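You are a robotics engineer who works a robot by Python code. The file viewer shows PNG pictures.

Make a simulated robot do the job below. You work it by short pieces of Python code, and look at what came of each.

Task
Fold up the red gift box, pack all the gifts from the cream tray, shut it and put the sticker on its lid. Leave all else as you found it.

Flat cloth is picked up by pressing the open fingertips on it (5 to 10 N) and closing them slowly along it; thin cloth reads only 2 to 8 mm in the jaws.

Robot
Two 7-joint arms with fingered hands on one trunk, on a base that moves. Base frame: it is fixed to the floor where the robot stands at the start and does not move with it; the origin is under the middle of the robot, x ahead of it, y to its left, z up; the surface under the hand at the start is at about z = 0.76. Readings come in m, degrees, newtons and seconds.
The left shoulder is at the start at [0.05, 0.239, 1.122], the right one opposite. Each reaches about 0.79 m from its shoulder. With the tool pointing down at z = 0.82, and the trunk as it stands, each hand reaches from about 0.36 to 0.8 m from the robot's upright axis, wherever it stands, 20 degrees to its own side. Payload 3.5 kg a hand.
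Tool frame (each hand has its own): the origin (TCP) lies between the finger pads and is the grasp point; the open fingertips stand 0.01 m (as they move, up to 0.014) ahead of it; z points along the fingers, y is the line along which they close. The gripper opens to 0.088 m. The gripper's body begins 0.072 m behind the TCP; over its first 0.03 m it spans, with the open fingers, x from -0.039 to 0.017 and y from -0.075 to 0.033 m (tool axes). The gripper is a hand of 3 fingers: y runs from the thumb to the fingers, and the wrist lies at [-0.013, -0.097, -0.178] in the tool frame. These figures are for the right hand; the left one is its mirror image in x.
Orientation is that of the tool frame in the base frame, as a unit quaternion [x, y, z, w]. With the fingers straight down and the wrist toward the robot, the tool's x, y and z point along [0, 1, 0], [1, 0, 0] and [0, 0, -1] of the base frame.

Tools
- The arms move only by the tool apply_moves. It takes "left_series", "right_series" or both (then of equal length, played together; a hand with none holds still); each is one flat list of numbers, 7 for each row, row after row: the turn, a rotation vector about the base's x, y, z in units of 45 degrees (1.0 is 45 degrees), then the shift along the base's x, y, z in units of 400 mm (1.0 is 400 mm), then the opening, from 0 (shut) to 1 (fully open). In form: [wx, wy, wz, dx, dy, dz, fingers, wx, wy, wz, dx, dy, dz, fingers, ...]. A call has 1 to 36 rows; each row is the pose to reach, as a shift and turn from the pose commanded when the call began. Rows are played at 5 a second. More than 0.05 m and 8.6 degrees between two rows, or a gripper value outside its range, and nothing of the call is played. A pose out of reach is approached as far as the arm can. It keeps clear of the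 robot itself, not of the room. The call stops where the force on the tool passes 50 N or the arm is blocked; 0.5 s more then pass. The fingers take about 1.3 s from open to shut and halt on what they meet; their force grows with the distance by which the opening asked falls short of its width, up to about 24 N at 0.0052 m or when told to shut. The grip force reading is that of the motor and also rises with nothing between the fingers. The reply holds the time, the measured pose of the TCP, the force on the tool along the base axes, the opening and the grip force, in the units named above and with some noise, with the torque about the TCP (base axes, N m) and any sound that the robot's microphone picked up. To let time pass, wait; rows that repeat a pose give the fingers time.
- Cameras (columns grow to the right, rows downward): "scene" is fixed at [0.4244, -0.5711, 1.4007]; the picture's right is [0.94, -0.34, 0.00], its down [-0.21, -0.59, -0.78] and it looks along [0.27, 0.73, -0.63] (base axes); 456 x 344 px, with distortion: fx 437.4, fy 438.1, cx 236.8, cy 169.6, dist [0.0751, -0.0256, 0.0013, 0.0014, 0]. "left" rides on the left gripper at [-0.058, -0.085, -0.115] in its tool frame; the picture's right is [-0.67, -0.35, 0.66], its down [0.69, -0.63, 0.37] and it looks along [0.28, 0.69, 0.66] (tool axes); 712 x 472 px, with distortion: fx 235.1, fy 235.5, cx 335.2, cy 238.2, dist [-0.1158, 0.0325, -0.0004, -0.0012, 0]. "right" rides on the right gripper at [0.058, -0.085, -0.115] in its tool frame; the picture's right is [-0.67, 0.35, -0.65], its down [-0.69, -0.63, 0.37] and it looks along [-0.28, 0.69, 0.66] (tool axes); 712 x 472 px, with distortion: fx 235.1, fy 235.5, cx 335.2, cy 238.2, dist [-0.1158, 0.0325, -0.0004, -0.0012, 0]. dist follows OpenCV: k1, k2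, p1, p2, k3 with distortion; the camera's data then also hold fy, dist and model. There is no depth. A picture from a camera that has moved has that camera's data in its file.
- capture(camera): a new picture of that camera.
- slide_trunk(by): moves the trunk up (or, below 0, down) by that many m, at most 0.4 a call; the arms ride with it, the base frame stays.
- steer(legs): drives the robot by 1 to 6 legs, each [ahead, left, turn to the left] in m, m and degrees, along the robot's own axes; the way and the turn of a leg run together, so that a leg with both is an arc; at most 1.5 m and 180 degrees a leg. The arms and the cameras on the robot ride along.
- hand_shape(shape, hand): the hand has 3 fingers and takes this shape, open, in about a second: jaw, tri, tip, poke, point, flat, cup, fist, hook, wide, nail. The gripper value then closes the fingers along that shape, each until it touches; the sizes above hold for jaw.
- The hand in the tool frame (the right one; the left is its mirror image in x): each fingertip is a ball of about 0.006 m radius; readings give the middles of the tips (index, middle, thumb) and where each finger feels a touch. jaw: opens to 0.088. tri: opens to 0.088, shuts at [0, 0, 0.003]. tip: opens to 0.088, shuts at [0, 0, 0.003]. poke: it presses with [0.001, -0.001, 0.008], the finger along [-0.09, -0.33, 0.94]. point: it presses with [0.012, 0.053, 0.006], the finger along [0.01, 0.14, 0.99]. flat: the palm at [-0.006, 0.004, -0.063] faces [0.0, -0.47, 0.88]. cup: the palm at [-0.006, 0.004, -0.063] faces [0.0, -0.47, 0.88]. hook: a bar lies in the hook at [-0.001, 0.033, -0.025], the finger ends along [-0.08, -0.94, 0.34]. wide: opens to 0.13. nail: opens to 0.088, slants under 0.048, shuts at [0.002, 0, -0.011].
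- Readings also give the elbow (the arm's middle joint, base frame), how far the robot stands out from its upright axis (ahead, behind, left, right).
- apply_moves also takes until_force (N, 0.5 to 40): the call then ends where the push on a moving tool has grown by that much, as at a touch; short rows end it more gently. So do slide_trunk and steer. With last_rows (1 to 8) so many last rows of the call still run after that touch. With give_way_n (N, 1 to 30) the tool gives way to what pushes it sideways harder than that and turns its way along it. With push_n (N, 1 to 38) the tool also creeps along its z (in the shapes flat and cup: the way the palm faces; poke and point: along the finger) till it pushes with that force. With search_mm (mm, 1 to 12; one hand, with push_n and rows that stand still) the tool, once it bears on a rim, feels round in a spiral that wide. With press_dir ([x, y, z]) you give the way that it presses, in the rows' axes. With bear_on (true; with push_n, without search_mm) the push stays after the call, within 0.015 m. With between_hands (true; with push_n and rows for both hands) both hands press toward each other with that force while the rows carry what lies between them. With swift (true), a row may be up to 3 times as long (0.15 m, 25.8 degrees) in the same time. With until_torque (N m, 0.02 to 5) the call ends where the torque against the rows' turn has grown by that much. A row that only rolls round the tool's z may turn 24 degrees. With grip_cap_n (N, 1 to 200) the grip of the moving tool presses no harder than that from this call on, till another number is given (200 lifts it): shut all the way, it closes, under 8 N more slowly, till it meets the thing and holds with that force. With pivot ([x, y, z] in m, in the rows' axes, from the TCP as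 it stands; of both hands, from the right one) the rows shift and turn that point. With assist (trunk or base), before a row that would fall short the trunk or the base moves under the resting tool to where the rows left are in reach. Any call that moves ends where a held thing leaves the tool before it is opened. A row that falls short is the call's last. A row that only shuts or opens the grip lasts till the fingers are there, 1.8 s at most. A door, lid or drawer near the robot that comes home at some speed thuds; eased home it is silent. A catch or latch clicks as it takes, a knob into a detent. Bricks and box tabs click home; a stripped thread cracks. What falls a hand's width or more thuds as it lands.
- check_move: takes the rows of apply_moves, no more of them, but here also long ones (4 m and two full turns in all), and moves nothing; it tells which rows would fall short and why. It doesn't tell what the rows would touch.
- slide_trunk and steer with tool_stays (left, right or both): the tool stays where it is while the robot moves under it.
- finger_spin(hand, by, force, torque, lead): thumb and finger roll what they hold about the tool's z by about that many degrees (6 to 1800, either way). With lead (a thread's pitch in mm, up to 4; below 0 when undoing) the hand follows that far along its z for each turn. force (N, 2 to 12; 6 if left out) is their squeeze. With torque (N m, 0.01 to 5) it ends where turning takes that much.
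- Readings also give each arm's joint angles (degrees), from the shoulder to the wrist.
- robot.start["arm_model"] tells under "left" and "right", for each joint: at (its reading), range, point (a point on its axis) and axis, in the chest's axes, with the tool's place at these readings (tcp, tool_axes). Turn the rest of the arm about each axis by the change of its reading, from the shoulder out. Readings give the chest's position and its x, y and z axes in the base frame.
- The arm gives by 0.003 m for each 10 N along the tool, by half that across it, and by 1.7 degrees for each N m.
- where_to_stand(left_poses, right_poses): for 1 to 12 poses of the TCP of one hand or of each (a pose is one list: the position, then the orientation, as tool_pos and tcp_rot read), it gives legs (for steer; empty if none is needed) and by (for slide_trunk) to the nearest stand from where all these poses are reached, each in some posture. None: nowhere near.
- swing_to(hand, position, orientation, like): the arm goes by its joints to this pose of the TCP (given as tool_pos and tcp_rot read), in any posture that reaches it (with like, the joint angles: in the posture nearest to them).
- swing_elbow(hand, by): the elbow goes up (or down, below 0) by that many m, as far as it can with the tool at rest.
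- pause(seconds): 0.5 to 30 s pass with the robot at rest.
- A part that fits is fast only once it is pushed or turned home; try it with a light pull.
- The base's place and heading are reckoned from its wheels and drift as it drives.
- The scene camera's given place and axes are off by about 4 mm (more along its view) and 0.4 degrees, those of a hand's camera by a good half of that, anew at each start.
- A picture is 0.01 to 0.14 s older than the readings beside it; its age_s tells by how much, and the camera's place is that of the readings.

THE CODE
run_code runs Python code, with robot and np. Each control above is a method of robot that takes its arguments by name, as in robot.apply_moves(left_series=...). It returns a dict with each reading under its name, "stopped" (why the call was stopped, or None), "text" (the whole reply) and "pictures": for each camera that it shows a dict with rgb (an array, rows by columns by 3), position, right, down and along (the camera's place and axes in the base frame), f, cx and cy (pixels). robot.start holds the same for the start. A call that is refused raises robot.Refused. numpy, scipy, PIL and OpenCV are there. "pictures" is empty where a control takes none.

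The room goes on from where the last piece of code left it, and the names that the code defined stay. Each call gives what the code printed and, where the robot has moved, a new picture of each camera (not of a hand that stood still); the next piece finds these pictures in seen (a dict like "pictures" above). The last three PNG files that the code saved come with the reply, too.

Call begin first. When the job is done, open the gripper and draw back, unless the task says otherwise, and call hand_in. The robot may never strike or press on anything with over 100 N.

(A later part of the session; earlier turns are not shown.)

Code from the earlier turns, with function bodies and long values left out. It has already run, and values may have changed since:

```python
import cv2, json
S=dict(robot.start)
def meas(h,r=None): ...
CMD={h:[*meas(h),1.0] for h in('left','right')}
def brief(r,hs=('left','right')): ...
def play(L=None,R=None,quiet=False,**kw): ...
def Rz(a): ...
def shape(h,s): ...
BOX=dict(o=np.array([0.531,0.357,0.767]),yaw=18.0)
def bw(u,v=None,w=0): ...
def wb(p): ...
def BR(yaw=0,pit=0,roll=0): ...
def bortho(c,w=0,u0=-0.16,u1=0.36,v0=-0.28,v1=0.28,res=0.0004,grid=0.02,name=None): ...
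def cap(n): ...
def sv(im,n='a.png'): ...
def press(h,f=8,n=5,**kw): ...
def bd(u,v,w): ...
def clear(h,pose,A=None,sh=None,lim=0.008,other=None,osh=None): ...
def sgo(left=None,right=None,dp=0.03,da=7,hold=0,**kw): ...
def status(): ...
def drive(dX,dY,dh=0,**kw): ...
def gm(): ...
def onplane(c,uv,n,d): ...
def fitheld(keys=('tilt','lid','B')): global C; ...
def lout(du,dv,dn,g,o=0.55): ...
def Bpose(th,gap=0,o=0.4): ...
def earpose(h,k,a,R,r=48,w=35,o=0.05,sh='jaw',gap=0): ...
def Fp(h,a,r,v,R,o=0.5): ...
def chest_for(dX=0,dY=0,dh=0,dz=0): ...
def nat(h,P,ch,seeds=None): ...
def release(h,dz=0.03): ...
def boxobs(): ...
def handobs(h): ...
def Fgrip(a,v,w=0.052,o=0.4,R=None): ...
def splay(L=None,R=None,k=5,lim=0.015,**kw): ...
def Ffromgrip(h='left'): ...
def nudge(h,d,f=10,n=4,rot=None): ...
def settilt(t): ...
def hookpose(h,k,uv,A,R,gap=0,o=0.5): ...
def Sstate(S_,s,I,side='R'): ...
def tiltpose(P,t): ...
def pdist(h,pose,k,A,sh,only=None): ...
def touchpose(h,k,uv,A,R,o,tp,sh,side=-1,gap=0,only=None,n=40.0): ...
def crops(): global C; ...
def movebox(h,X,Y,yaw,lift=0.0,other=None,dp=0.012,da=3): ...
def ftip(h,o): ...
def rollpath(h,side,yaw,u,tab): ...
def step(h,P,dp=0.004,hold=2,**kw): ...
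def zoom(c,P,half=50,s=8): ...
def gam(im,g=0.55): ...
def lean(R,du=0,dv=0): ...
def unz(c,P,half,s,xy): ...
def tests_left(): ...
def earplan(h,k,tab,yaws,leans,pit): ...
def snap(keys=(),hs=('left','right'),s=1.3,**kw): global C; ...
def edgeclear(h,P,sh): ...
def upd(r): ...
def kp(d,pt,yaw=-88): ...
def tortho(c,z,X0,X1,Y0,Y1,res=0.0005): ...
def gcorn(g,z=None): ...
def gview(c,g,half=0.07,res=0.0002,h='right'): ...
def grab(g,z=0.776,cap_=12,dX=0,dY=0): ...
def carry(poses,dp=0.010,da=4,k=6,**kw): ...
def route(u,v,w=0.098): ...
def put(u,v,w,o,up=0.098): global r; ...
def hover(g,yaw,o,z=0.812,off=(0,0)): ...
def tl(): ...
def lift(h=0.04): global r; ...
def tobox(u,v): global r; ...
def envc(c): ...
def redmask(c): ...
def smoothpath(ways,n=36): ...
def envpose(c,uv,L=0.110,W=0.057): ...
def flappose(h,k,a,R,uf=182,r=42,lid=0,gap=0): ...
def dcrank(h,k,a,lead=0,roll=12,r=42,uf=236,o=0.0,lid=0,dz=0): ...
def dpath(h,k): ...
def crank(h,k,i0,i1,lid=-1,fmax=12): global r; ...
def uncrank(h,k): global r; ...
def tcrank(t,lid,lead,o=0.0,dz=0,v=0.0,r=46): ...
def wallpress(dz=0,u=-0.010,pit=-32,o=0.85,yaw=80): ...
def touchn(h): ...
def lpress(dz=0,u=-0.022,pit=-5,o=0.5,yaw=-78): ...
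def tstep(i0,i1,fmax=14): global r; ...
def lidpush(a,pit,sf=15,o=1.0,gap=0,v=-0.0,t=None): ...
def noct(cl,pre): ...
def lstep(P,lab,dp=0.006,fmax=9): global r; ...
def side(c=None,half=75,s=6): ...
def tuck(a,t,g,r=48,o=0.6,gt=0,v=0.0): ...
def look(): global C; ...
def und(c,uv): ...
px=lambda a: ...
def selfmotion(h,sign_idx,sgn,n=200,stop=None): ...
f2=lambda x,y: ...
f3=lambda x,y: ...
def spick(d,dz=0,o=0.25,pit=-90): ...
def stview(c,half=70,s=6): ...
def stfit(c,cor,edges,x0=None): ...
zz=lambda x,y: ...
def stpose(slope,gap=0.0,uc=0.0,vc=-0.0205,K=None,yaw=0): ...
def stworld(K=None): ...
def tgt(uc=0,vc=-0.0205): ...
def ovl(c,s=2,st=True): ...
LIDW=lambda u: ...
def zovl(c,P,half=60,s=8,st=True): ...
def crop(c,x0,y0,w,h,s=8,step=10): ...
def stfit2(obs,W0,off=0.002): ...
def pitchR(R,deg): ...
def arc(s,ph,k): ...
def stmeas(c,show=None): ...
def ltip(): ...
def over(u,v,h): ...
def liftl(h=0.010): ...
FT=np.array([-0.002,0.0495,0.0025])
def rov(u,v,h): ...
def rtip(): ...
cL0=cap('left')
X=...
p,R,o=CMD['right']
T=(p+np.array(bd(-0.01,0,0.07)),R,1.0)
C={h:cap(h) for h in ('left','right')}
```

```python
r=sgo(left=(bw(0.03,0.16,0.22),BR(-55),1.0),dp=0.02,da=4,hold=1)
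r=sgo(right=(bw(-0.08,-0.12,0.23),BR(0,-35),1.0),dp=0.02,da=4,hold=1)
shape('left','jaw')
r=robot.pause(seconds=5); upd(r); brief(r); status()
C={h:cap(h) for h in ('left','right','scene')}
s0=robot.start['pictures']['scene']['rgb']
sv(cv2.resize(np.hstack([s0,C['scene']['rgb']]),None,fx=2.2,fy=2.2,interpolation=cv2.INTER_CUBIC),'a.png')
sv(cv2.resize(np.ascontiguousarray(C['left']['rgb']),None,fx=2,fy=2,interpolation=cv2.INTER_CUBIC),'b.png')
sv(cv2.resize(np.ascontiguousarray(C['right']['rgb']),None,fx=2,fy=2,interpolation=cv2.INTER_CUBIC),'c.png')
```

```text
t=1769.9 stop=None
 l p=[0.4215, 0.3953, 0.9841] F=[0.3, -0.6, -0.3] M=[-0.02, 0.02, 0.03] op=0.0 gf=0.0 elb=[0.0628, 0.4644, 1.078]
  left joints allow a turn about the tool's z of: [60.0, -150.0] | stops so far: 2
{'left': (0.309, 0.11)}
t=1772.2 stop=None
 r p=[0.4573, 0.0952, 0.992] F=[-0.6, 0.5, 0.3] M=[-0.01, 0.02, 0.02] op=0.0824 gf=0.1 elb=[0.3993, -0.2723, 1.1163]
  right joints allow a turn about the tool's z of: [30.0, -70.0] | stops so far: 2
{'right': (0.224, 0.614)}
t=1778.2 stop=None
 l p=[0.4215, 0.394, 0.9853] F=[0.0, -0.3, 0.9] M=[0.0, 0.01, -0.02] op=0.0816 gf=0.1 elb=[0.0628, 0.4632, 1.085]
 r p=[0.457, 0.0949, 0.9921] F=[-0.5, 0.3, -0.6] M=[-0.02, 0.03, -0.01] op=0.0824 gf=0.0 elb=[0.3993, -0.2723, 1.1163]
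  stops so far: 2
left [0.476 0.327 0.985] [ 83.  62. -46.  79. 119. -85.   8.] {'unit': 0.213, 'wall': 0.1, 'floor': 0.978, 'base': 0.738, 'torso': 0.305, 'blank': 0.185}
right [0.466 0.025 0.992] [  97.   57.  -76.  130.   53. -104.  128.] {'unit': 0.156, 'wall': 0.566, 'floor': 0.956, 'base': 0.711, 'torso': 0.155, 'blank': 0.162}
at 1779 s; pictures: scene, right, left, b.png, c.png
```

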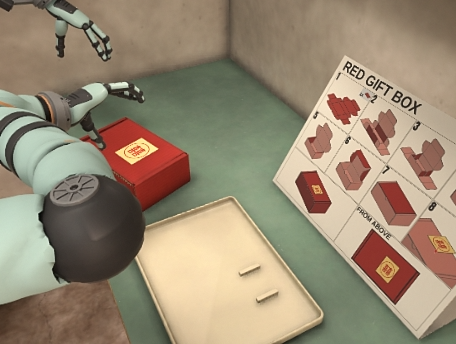

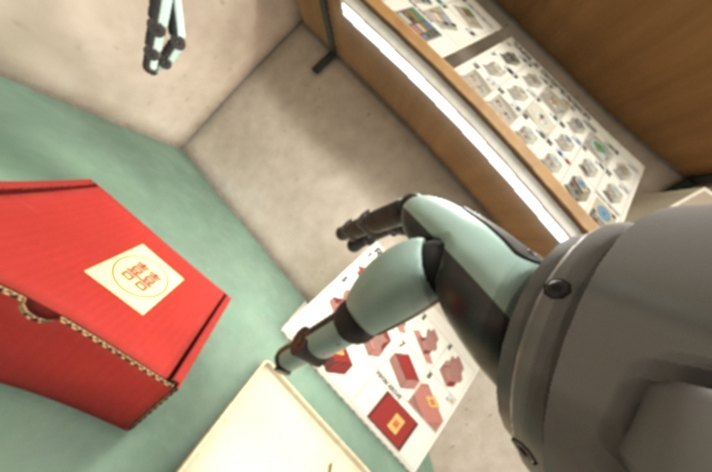

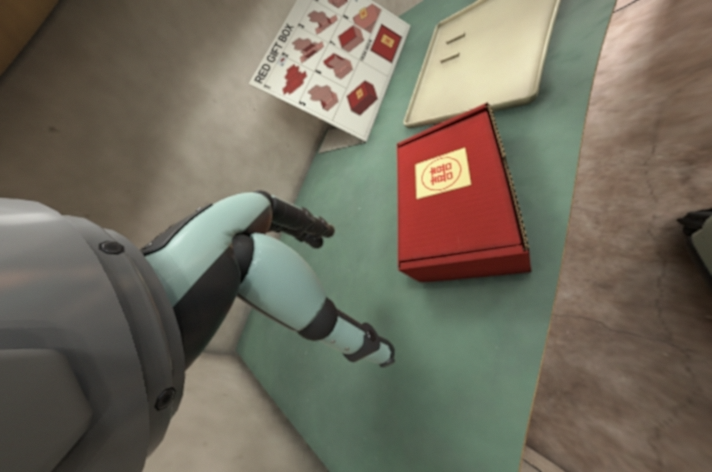

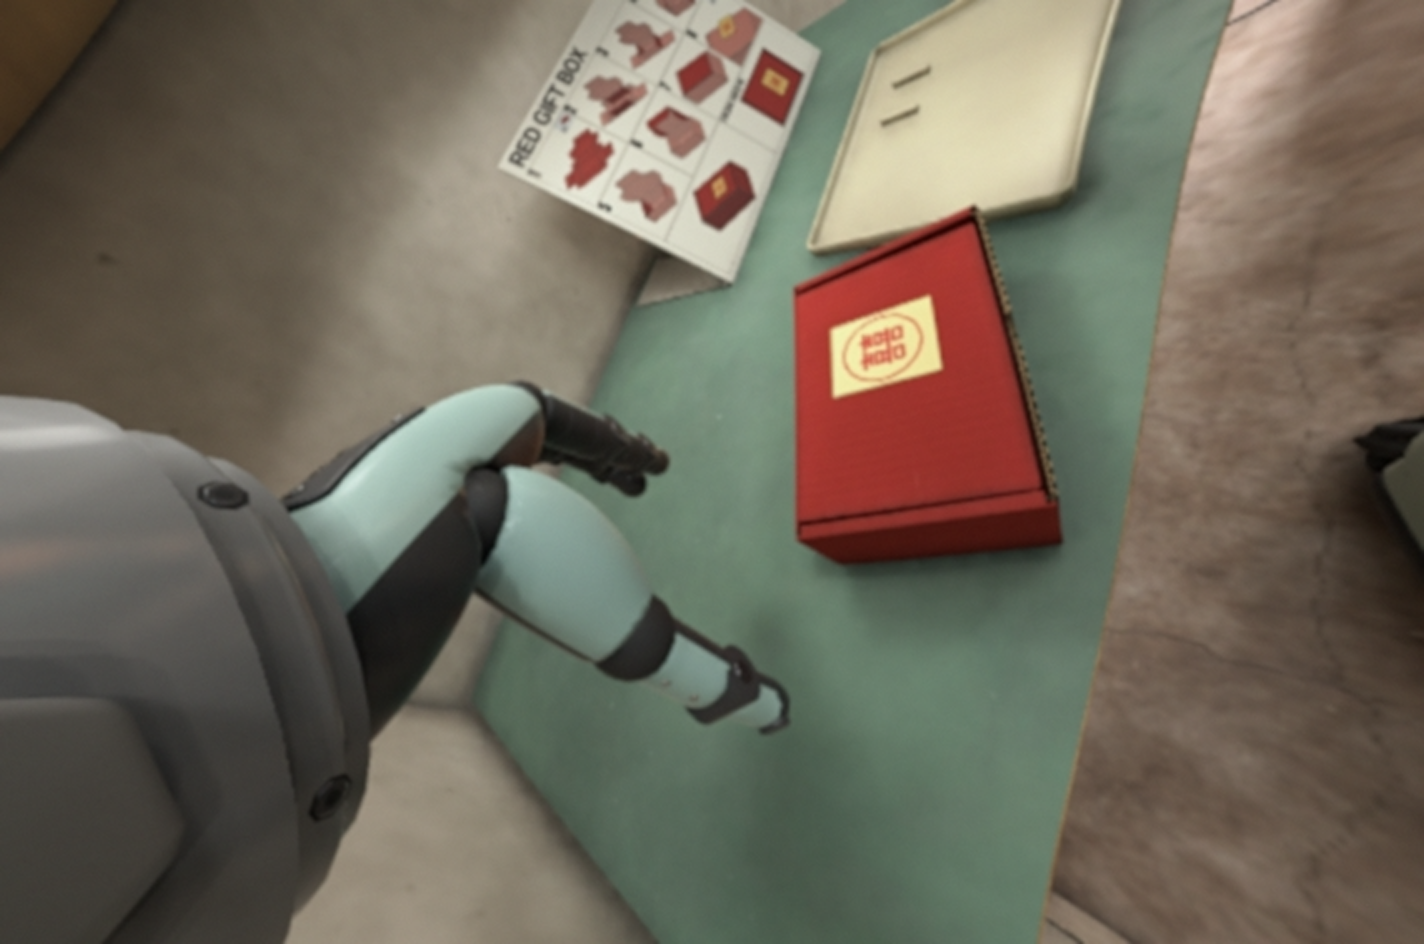

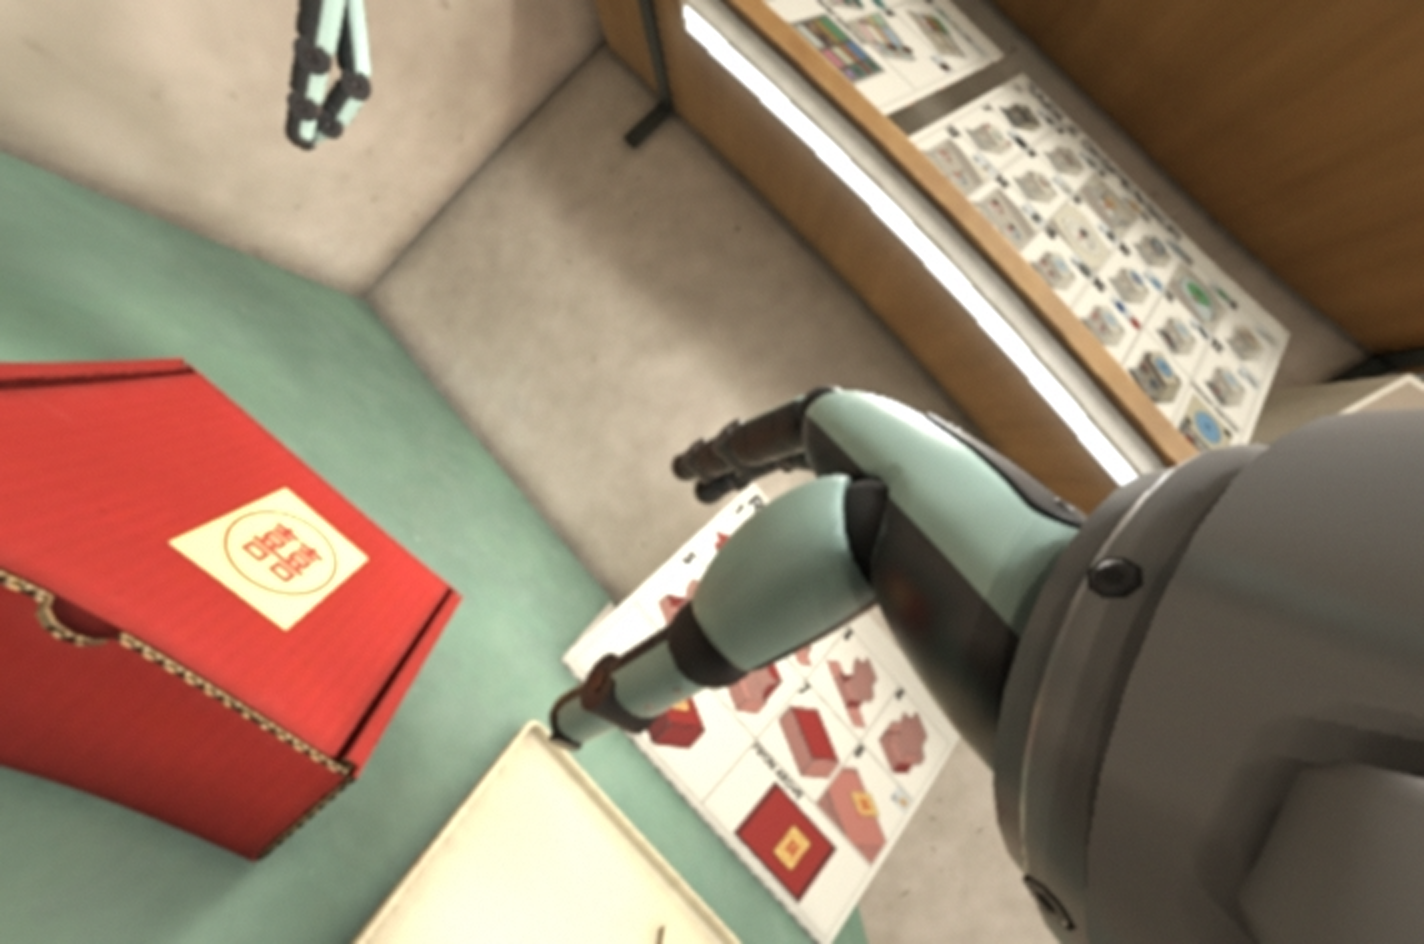

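```python
s0=np.array(robot.start['pictures']['scene']['rgb']); s1=np.array(C['scene']['rgb'])
sv(cv2.resize(np.hstack([s0,s1]),None,fx=2,fy=2,interpolation=cv2.INTER_CUBIC),'cmp.png')
sv(cv2.resize(((s0.astype(float)+s1)/2).astype(np.uint8),None,fx=3,fy=3,interpolation=cv2.INTER_CUBIC),'blend.png')
```

```text
at 1779 s; pictures: cmp.png, blend.png
```

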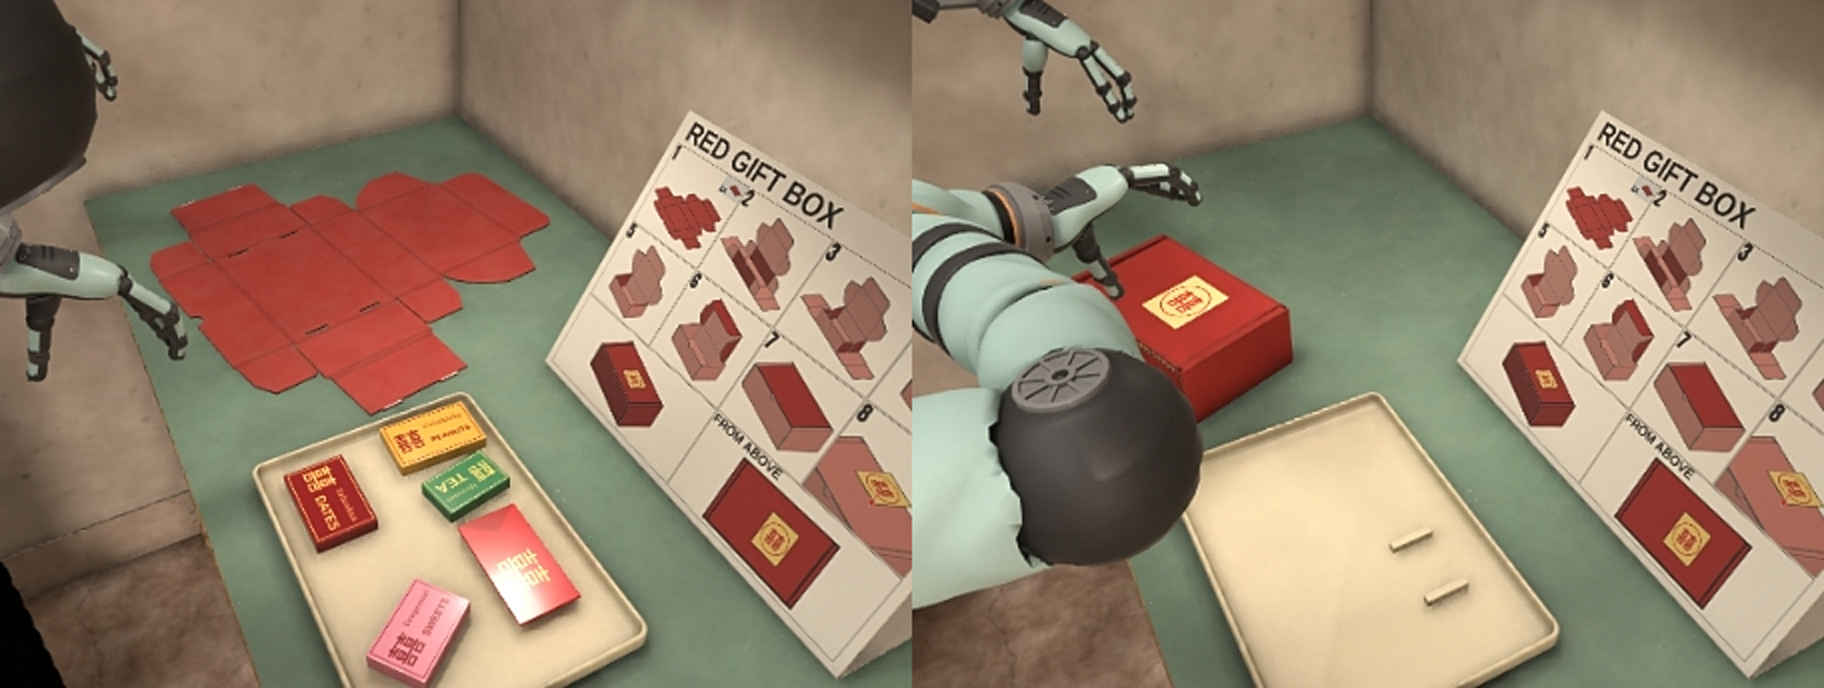

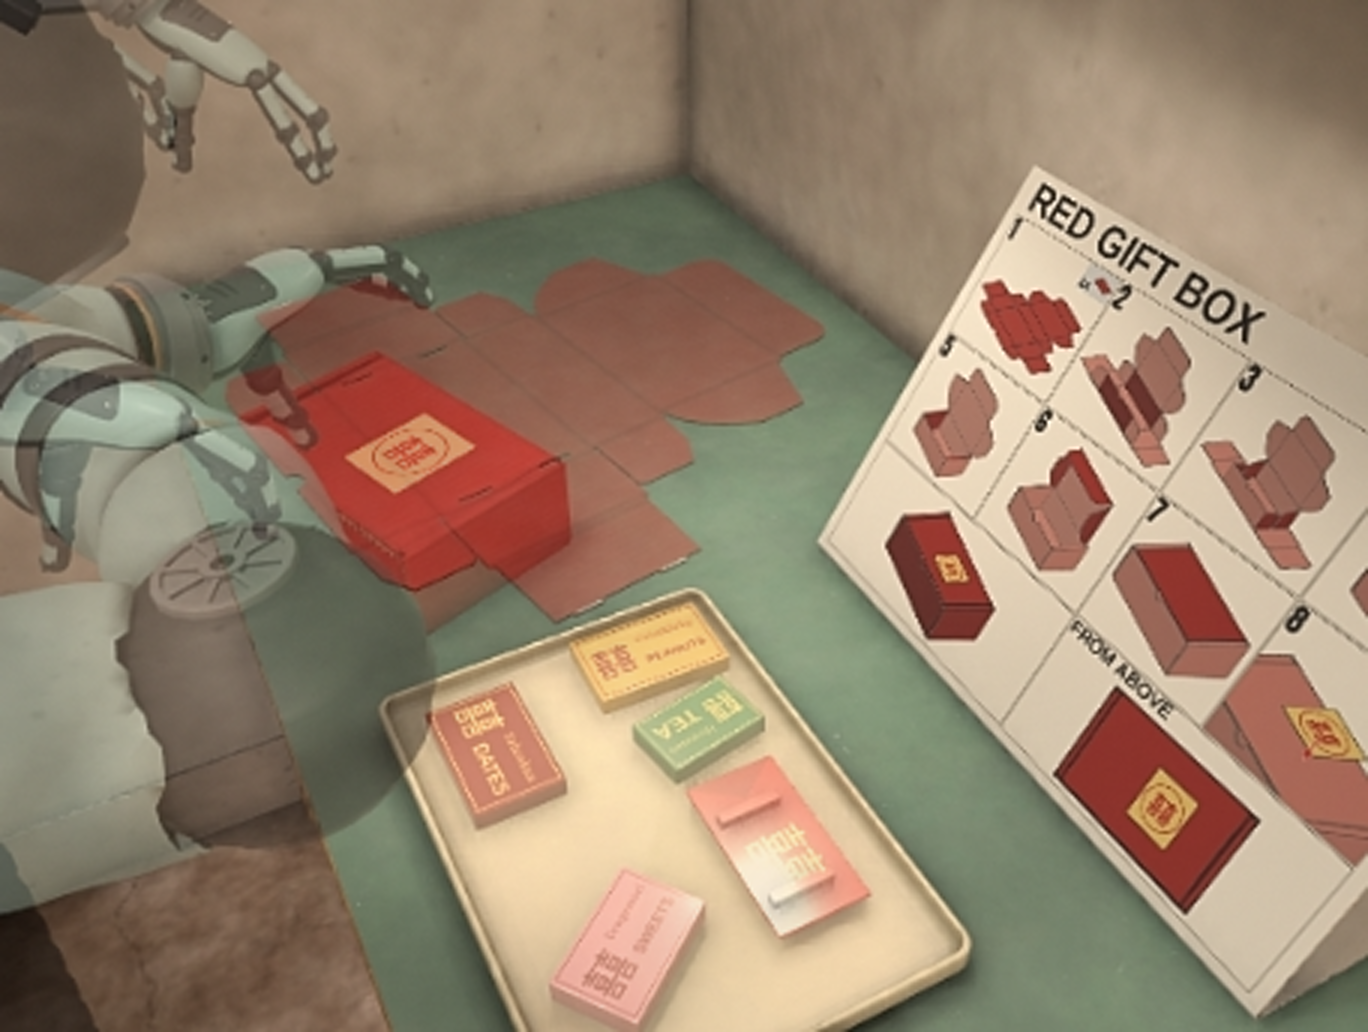

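Request:
hand_in()

```text
Handed in.
```

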